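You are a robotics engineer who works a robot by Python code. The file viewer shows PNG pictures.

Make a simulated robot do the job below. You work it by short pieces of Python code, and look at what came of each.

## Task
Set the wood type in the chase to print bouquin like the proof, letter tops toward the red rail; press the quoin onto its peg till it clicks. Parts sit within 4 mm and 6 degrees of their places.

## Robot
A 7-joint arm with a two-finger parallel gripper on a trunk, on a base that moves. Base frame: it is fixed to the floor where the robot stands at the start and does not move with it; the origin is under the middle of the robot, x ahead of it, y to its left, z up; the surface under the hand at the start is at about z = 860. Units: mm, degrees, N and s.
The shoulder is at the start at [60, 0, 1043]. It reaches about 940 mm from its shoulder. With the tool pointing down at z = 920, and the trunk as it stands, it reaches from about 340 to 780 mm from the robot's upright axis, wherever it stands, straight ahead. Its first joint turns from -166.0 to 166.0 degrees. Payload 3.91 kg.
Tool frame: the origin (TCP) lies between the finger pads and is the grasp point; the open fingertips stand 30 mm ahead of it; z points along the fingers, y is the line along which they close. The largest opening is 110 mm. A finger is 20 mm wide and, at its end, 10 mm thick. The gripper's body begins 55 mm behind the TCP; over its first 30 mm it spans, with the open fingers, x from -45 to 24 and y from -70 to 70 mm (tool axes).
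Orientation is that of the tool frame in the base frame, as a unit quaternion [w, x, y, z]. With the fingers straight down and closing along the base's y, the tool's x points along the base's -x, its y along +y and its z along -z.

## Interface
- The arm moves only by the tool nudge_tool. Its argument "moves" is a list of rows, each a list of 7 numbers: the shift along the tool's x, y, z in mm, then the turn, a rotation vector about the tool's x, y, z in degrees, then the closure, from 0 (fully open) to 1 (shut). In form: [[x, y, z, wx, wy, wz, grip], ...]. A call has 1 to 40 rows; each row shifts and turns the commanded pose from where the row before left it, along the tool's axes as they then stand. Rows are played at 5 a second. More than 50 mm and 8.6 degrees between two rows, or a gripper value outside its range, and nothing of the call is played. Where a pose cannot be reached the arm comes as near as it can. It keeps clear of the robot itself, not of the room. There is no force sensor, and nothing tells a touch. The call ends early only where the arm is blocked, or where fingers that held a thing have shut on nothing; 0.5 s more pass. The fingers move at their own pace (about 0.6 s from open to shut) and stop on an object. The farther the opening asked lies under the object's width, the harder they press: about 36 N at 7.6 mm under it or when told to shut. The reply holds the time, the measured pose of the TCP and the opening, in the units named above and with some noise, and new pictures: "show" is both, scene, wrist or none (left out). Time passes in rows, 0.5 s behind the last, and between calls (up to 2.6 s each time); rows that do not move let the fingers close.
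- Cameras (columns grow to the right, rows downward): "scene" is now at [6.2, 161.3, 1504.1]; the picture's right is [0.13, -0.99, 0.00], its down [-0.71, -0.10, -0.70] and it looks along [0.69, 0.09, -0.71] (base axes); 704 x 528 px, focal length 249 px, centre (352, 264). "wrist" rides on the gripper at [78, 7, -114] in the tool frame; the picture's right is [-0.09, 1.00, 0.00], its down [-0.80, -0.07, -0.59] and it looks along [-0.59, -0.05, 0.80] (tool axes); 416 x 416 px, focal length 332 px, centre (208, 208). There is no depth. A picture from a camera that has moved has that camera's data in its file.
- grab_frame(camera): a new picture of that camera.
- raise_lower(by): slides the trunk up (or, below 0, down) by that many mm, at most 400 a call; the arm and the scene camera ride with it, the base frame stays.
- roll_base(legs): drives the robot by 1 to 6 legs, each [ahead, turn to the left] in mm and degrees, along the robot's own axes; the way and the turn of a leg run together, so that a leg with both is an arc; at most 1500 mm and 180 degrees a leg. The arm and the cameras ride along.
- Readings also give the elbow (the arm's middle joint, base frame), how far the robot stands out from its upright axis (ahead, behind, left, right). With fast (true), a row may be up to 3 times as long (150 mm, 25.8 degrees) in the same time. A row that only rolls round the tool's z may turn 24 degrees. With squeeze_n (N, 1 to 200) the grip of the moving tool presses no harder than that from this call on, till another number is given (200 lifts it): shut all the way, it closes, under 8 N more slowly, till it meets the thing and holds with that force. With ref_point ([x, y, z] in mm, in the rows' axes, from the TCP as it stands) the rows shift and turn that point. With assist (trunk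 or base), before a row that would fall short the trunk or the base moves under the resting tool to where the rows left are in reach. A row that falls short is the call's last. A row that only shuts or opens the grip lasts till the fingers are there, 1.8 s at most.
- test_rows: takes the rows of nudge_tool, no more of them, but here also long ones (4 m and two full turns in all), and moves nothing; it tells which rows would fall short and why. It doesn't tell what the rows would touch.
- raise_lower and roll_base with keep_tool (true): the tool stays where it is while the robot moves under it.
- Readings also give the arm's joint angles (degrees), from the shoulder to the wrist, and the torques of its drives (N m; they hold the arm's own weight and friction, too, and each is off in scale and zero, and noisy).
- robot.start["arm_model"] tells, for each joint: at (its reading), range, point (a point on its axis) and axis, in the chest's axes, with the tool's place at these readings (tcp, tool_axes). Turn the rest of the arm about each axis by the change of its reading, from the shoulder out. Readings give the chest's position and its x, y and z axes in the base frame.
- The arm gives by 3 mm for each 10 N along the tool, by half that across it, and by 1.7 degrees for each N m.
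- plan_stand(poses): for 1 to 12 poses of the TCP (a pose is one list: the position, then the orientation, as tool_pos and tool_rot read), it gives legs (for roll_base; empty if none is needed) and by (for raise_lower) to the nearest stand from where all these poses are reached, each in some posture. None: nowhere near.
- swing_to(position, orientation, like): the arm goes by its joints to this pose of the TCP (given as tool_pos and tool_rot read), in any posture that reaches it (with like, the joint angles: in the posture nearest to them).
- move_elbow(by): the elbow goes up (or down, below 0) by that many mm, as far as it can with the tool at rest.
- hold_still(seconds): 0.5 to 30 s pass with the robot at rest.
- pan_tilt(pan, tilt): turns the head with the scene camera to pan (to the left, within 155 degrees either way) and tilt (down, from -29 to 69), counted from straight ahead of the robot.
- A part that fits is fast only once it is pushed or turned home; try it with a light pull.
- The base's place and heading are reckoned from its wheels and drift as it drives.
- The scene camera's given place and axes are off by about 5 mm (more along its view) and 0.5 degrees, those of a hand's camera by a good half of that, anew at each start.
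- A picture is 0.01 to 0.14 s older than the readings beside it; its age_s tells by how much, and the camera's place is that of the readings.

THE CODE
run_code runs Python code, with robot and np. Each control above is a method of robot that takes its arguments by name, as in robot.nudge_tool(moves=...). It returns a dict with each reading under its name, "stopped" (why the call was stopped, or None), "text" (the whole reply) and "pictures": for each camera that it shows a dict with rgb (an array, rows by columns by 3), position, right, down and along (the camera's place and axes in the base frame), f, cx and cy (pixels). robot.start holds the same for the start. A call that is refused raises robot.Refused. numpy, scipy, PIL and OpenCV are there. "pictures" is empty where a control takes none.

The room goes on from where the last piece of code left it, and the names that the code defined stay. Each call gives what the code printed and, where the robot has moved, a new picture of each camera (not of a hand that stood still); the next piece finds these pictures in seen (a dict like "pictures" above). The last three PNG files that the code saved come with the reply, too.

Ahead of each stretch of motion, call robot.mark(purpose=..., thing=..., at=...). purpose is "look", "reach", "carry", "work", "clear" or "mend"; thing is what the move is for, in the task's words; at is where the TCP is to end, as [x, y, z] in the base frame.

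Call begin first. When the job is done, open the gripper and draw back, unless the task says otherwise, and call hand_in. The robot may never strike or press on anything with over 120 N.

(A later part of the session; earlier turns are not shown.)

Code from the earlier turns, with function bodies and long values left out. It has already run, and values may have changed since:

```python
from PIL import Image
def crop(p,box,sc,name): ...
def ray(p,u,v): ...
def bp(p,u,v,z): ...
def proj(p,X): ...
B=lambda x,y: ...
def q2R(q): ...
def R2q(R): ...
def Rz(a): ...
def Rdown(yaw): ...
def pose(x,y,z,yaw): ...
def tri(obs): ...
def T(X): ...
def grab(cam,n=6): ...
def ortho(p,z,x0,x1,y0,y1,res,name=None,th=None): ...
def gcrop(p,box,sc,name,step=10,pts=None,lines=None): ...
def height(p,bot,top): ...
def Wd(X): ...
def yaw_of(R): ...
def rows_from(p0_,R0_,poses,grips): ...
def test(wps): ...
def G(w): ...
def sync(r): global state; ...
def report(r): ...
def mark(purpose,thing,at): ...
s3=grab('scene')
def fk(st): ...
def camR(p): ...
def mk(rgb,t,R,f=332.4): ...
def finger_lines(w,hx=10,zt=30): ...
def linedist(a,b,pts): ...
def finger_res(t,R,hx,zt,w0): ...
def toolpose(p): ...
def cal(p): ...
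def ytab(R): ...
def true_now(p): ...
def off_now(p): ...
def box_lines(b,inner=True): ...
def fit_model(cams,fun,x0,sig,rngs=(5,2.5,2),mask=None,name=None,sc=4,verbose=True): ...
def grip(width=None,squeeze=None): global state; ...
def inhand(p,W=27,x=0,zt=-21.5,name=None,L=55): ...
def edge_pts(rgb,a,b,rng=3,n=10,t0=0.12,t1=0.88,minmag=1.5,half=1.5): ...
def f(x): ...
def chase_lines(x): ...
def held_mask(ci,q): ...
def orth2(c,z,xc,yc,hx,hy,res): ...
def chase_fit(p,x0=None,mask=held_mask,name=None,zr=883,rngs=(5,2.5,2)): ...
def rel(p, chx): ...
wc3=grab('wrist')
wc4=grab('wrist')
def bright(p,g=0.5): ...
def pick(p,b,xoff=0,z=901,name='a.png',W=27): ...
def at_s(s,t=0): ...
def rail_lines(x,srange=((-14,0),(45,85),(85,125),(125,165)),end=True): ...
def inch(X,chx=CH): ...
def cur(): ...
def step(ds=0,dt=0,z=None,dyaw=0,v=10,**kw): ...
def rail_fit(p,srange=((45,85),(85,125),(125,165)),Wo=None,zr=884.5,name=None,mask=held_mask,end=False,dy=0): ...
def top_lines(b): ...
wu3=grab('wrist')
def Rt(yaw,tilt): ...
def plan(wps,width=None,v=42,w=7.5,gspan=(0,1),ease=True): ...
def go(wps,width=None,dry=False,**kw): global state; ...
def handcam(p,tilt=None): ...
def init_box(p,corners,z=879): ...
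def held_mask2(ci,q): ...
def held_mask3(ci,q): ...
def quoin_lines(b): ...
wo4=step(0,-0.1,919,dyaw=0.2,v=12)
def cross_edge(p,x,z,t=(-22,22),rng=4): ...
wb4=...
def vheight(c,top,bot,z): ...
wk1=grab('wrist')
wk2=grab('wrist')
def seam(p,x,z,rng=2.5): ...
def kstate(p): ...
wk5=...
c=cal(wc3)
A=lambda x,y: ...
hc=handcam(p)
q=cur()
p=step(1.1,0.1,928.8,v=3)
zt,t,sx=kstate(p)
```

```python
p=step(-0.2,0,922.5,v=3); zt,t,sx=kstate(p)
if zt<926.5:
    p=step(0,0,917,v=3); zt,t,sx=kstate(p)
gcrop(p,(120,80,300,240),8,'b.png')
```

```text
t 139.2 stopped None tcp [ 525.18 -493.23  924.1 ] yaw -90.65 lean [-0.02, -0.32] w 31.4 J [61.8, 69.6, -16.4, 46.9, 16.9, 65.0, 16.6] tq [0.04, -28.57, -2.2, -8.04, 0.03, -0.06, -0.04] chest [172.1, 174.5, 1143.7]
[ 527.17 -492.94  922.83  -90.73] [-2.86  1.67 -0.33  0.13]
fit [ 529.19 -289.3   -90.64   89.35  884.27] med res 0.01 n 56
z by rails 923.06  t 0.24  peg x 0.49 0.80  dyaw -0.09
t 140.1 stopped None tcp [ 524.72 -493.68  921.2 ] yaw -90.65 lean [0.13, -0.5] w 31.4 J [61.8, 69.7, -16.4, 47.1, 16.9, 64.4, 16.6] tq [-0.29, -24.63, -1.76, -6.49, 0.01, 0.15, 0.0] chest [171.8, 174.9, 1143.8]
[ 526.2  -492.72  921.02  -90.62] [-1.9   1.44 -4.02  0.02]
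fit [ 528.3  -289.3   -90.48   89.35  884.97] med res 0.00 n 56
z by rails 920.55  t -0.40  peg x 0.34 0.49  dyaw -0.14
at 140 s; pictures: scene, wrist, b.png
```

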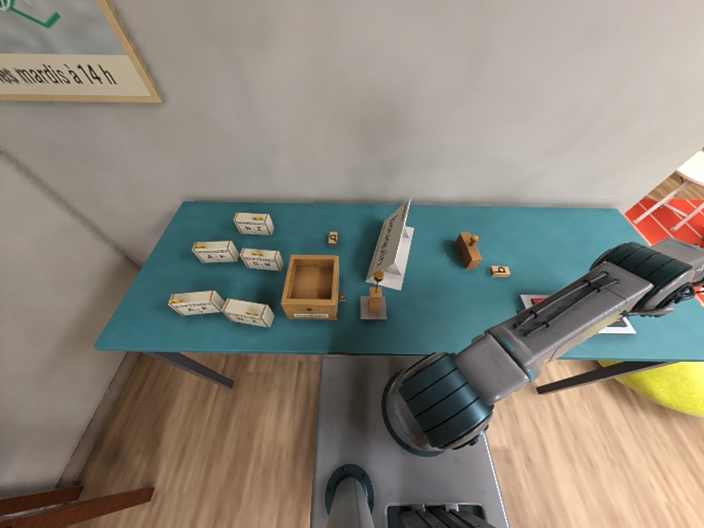

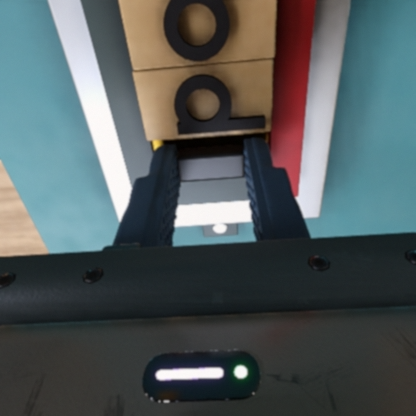

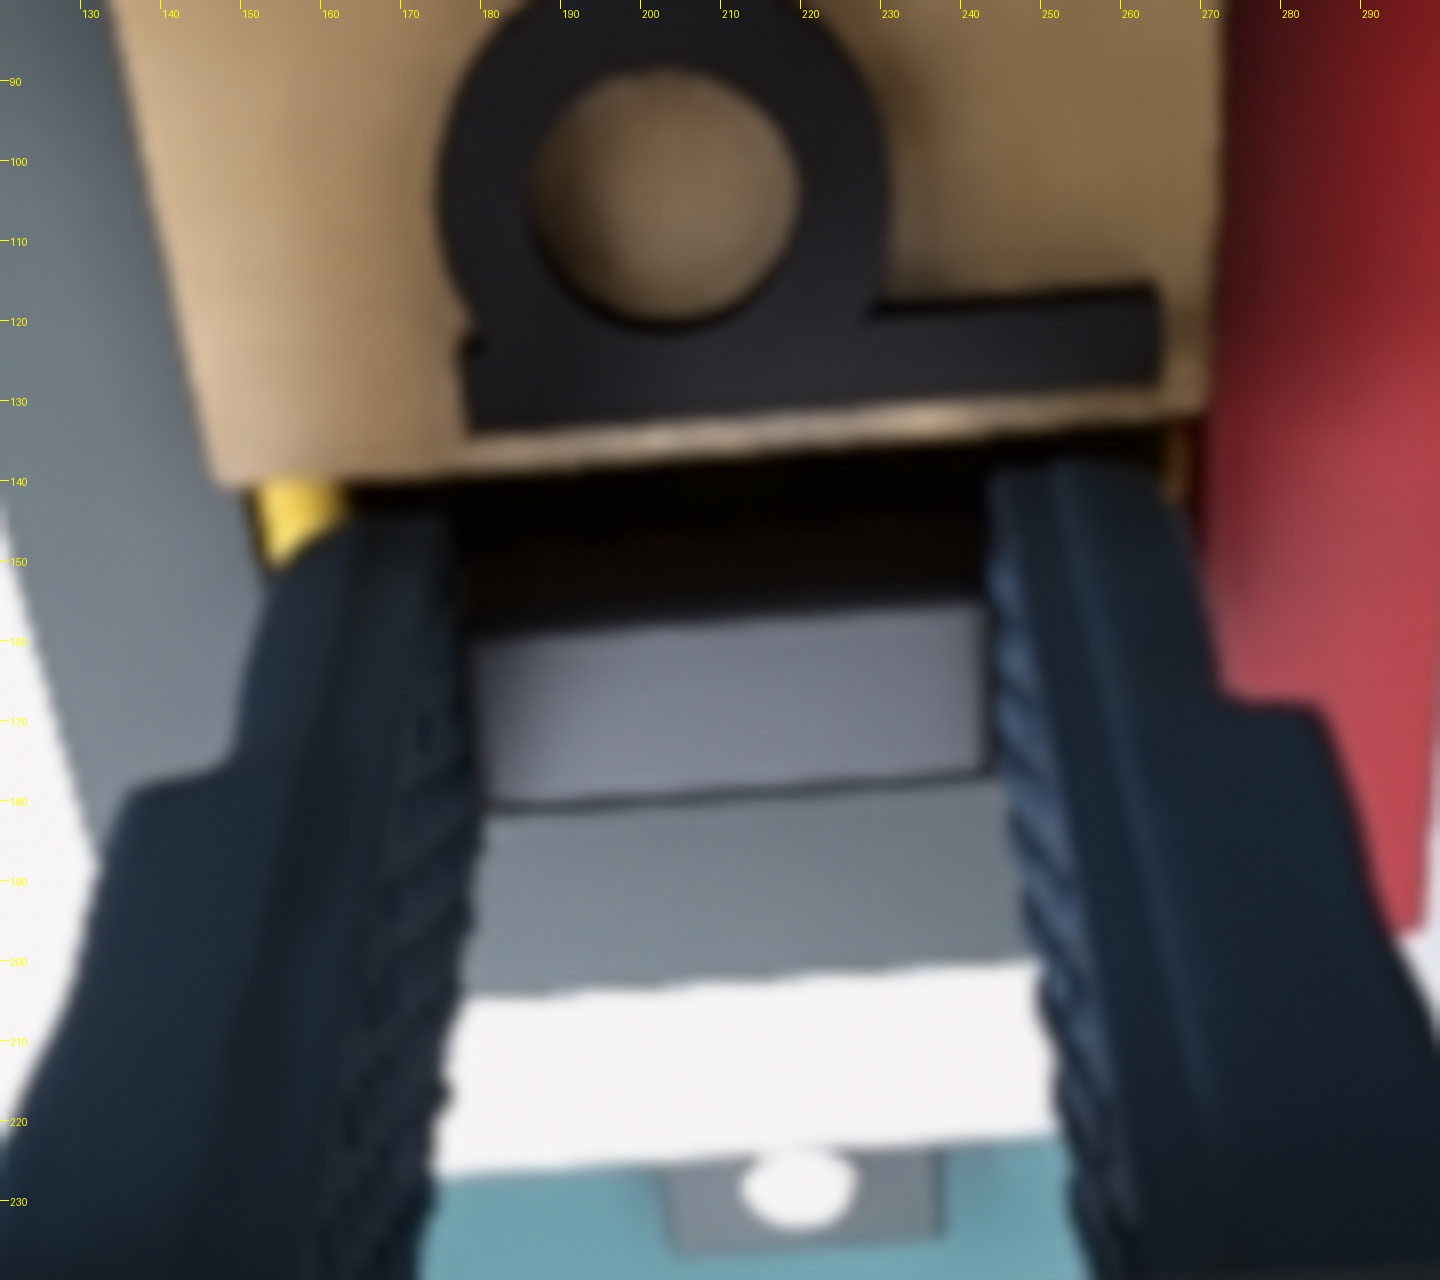

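```python
p=step(0,0,904,v=6); kstate(p)
p=step(0,0,923.0,v=8); kstate(p)
gcrop(p,(120,80,300,240),8,'b.png')
```

```text
t 141.1 stopped None tcp [ 525.6  -493.89  920.2 ] yaw -90.65 lean [0.19, -0.74] w 31.4 J [61.9, 70.3, -16.3, 46.3, 17.0, 64.5, 16.7] tq [0.25, -9.59, -0.94, 0.58, -0.19, -0.16, -0.01] chest [171.6, 176.5, 1145.0]
[ 525.91 -492.73  919.2   -90.69] [ -1.6    1.45 -15.2    0.09]
fit [ 527.81 -289.3   -90.51   89.35  884.15] med res 0.03 n 56
z by rails 919.54  t -0.09  peg x 0.19 0.32  dyaw -0.18
t 142.2 stopped None tcp [ 525.59 -493.99  920.2 ] yaw -90.65 lean [0.21, -0.42] w 31.4 J [61.8, 69.5, -16.3, 47.6, 16.9, 64.1, 16.5] tq [-0.77, -32.99, -2.39, -9.2, -0.07, 0.51, -0.06] chest [172.3, 172.6, 1144.7]
[ 526.48 -493.27  919.36  -90.63] [-2.17  2.    3.64  0.03]
fit [ 528.2  -289.3   -90.51   89.35  884.41] med res 0.01 n 56
z by rails 919.45  t 0.08  peg x 0.09 0.25  dyaw -0.13
at 142 s; pictures: scene, wrist, b.png
```

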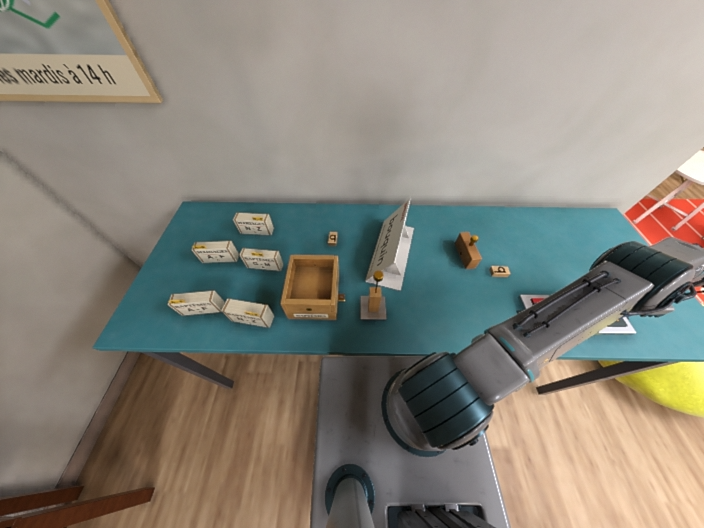

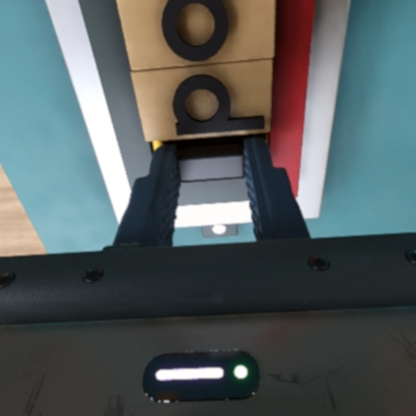

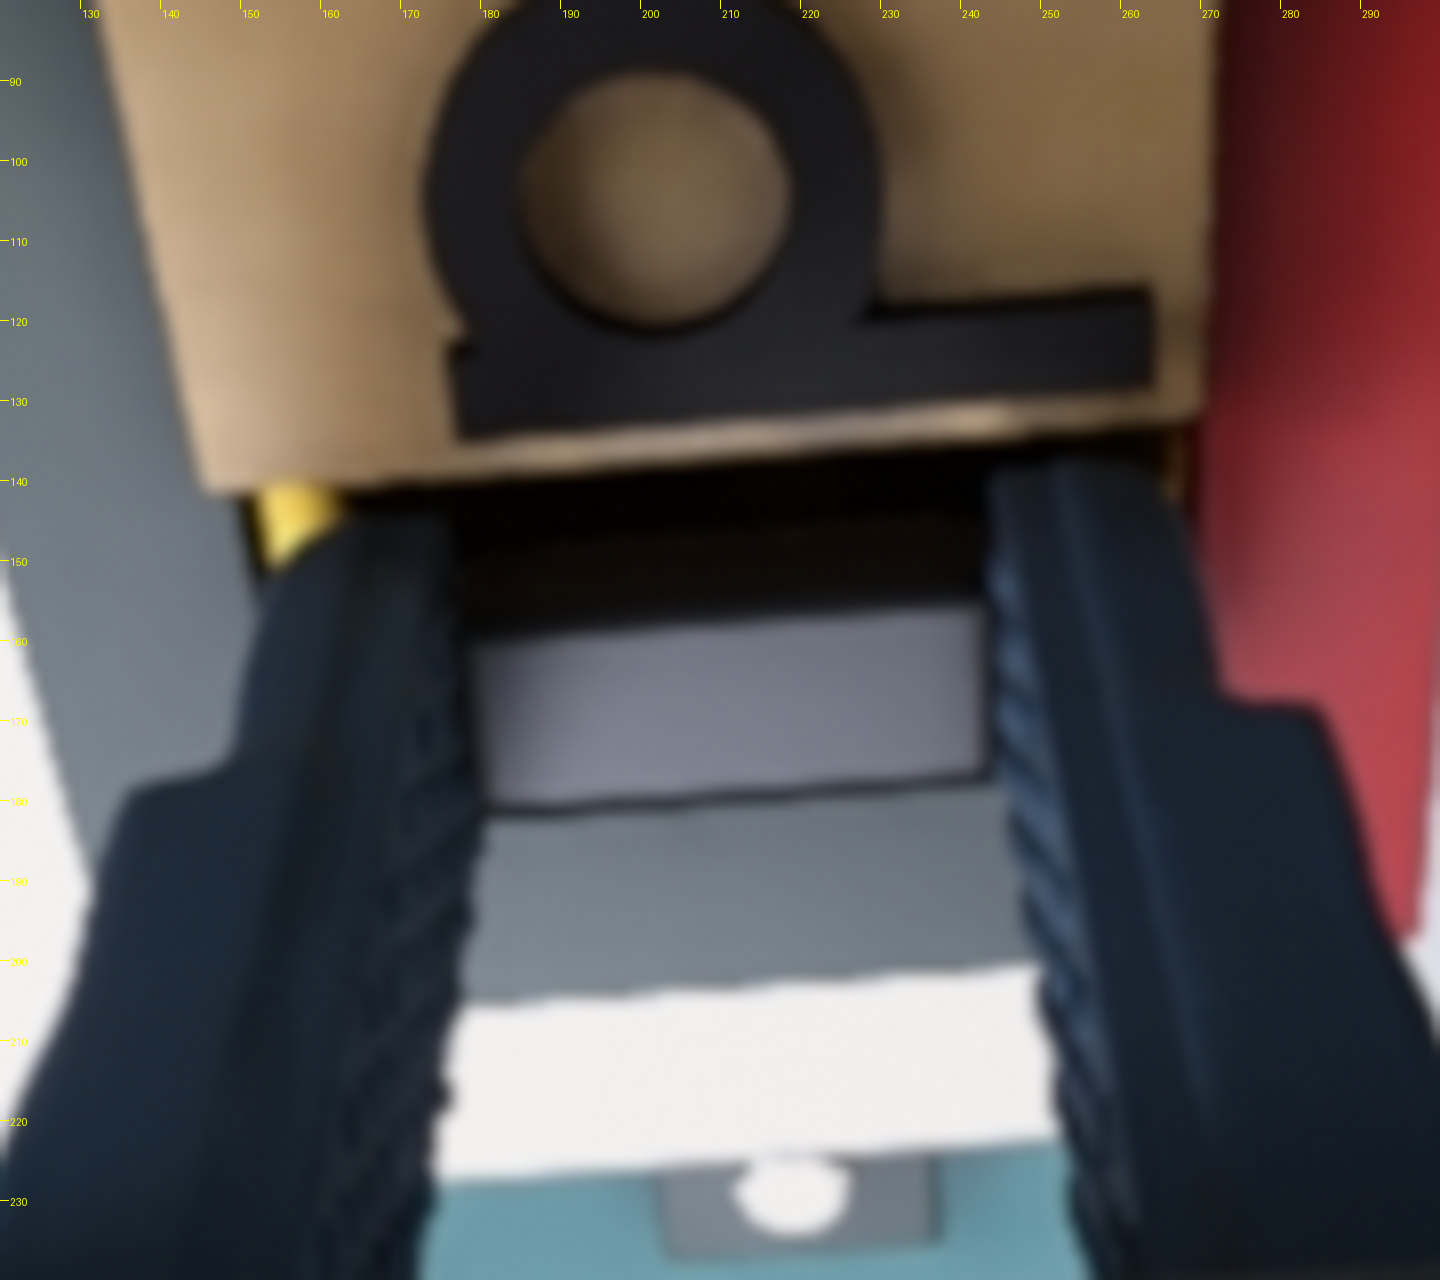

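```python
q=cur(); mark('clear','quoin',(521,-305,1100))
grip(width=46)
go([(q[0],q[1],965,q[3]),(521,-305,1100,-90.6)],width=110,gspan=(0.2,0.9))
wf=grab('wrist'); cf=cal(wf)
im=ortho(cf,895,470,585,-545,-250,0.2,th=0)
Image.fromarray(np.vstack([im,im[:,::-1]])).save('a.png')
sf=grab('scene')
Image.fromarray(np.vstack([s3['rgb'][190:350,140:560],sf['rgb'][190:350,140:560]])).resize((1470,1120),Image.LANCZOS).save('b.png')
```

```text
t 143.1 stopped None tcp [ 526.06 -493.44  924.5 ] yaw -90.65 lean [0.24, -0.1] w 45.9 J [62.0, 69.7, -16.2, 46.5, 16.9, 65.4, 16.6] tq [0.29, -27.31, -2.11, -7.51, 0.0, 0.01, 0.02] chest [172.7, 174.8, 1143.7]
t 145.4 stopped None tcp [ 520.11 -307.78 1101.5 ] yaw -90.65 lean [-0.03, -0.48] w 110.2 J [46.0, 29.7, -20.0, 93.7, 11.3, 58.4, 22.0] tq [0.41, -18.31, -1.78, -7.27, 0.1, -0.04, -0.07] chest [172.8, 174.9, 1143.6]
at 145 s; pictures: scene, wrist, a.png, b.png
```

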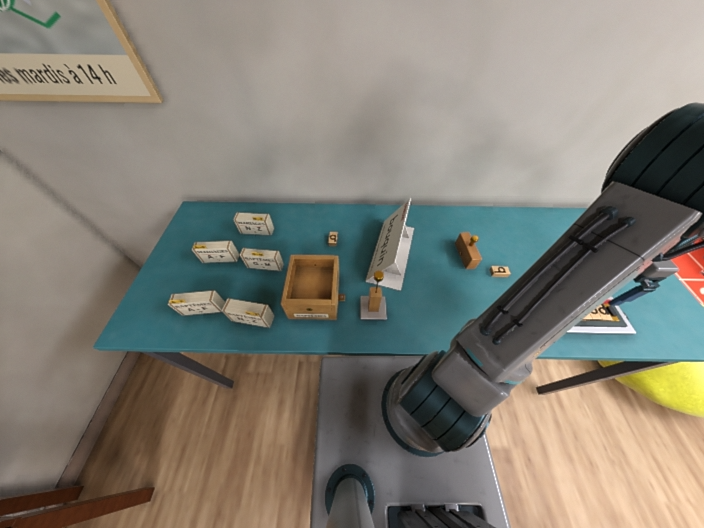

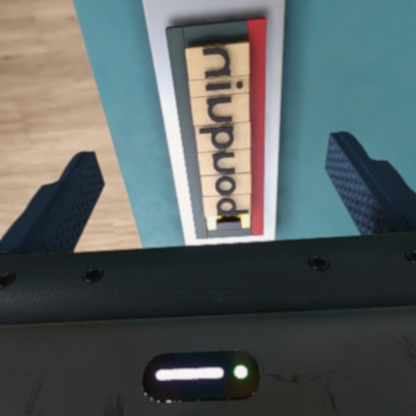

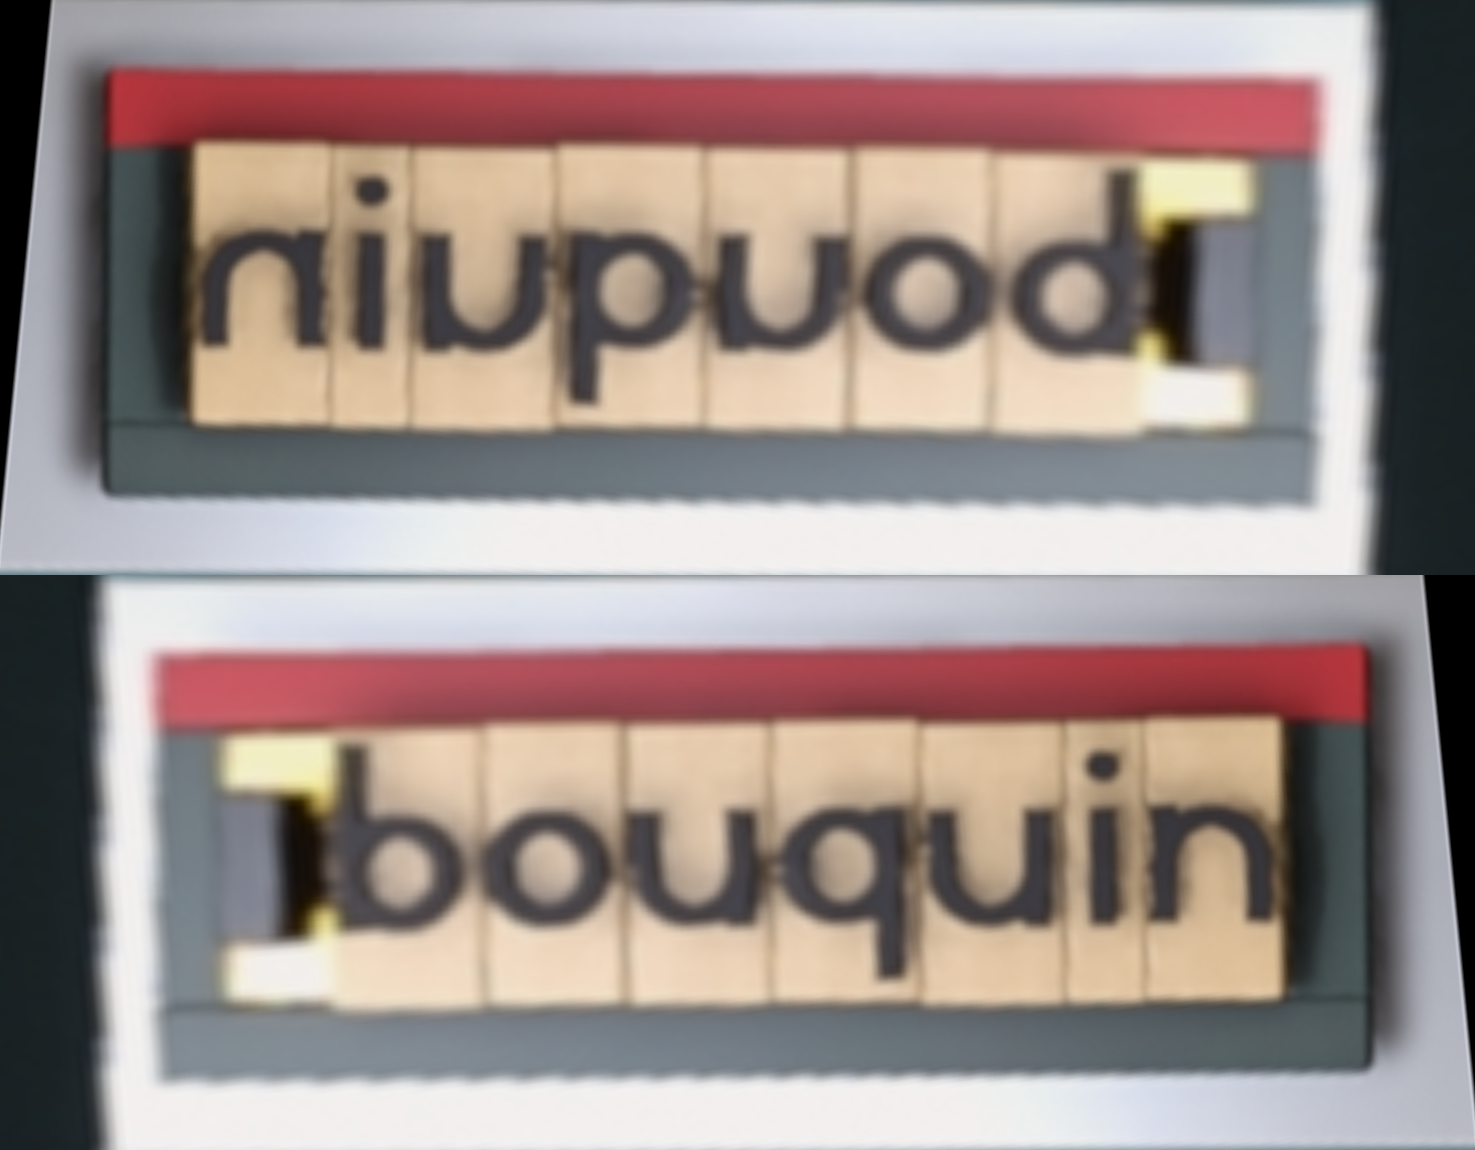

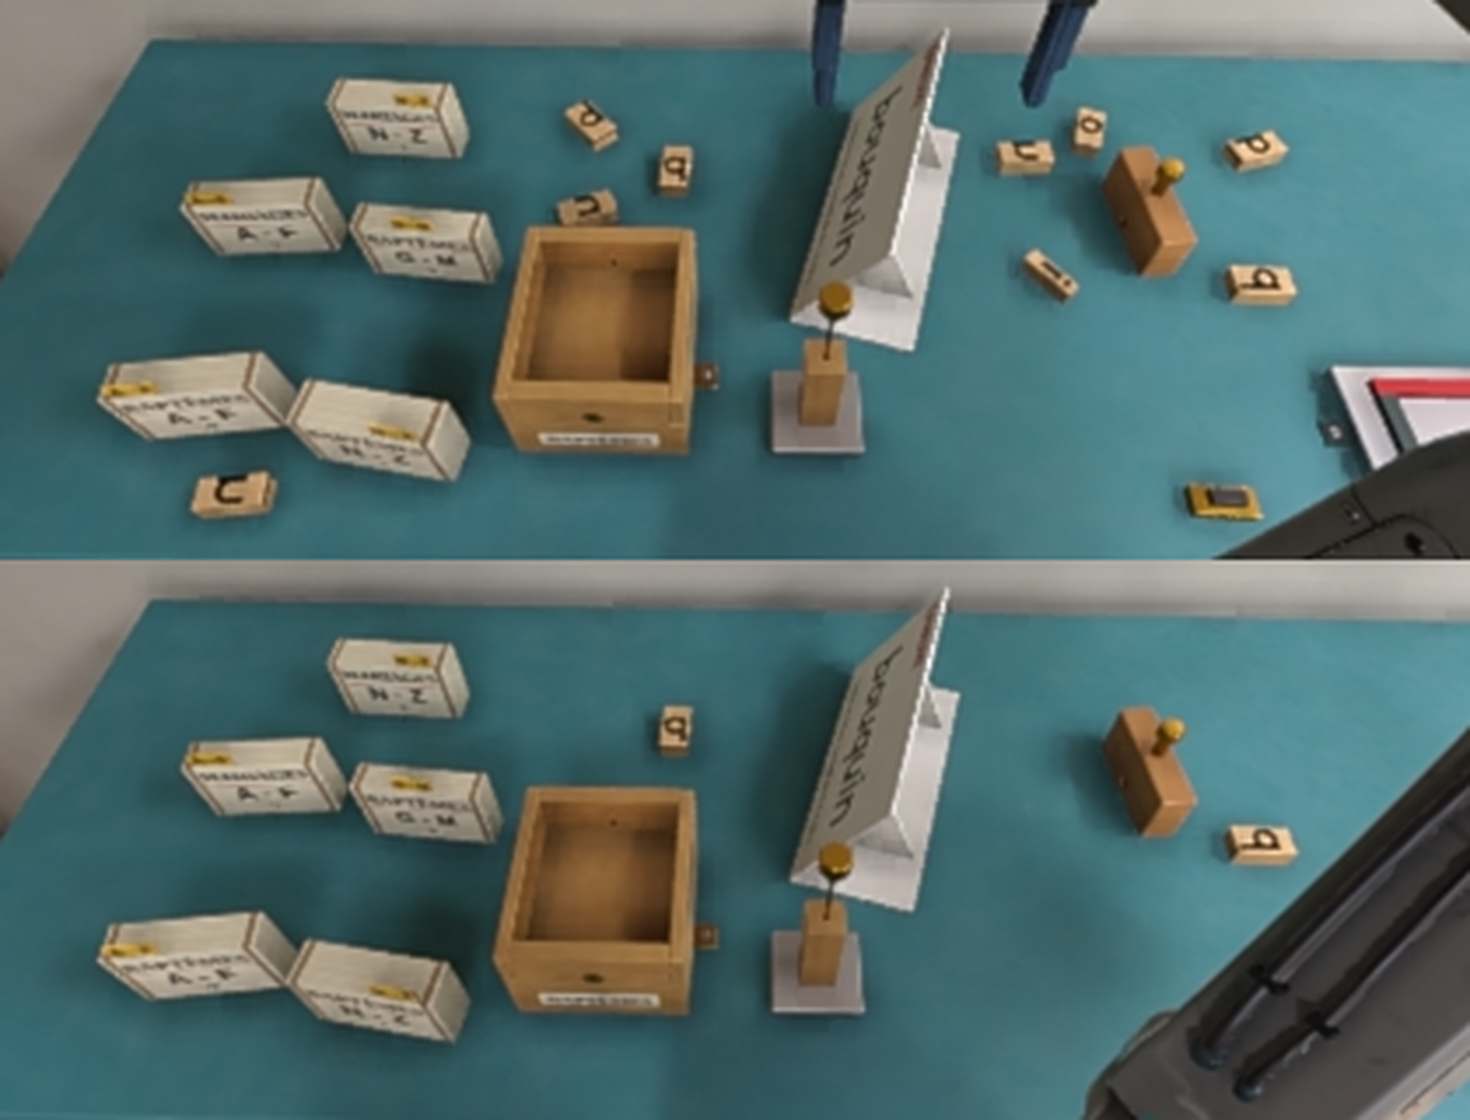

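Request:
hand_in()

```text
Handed in.
```

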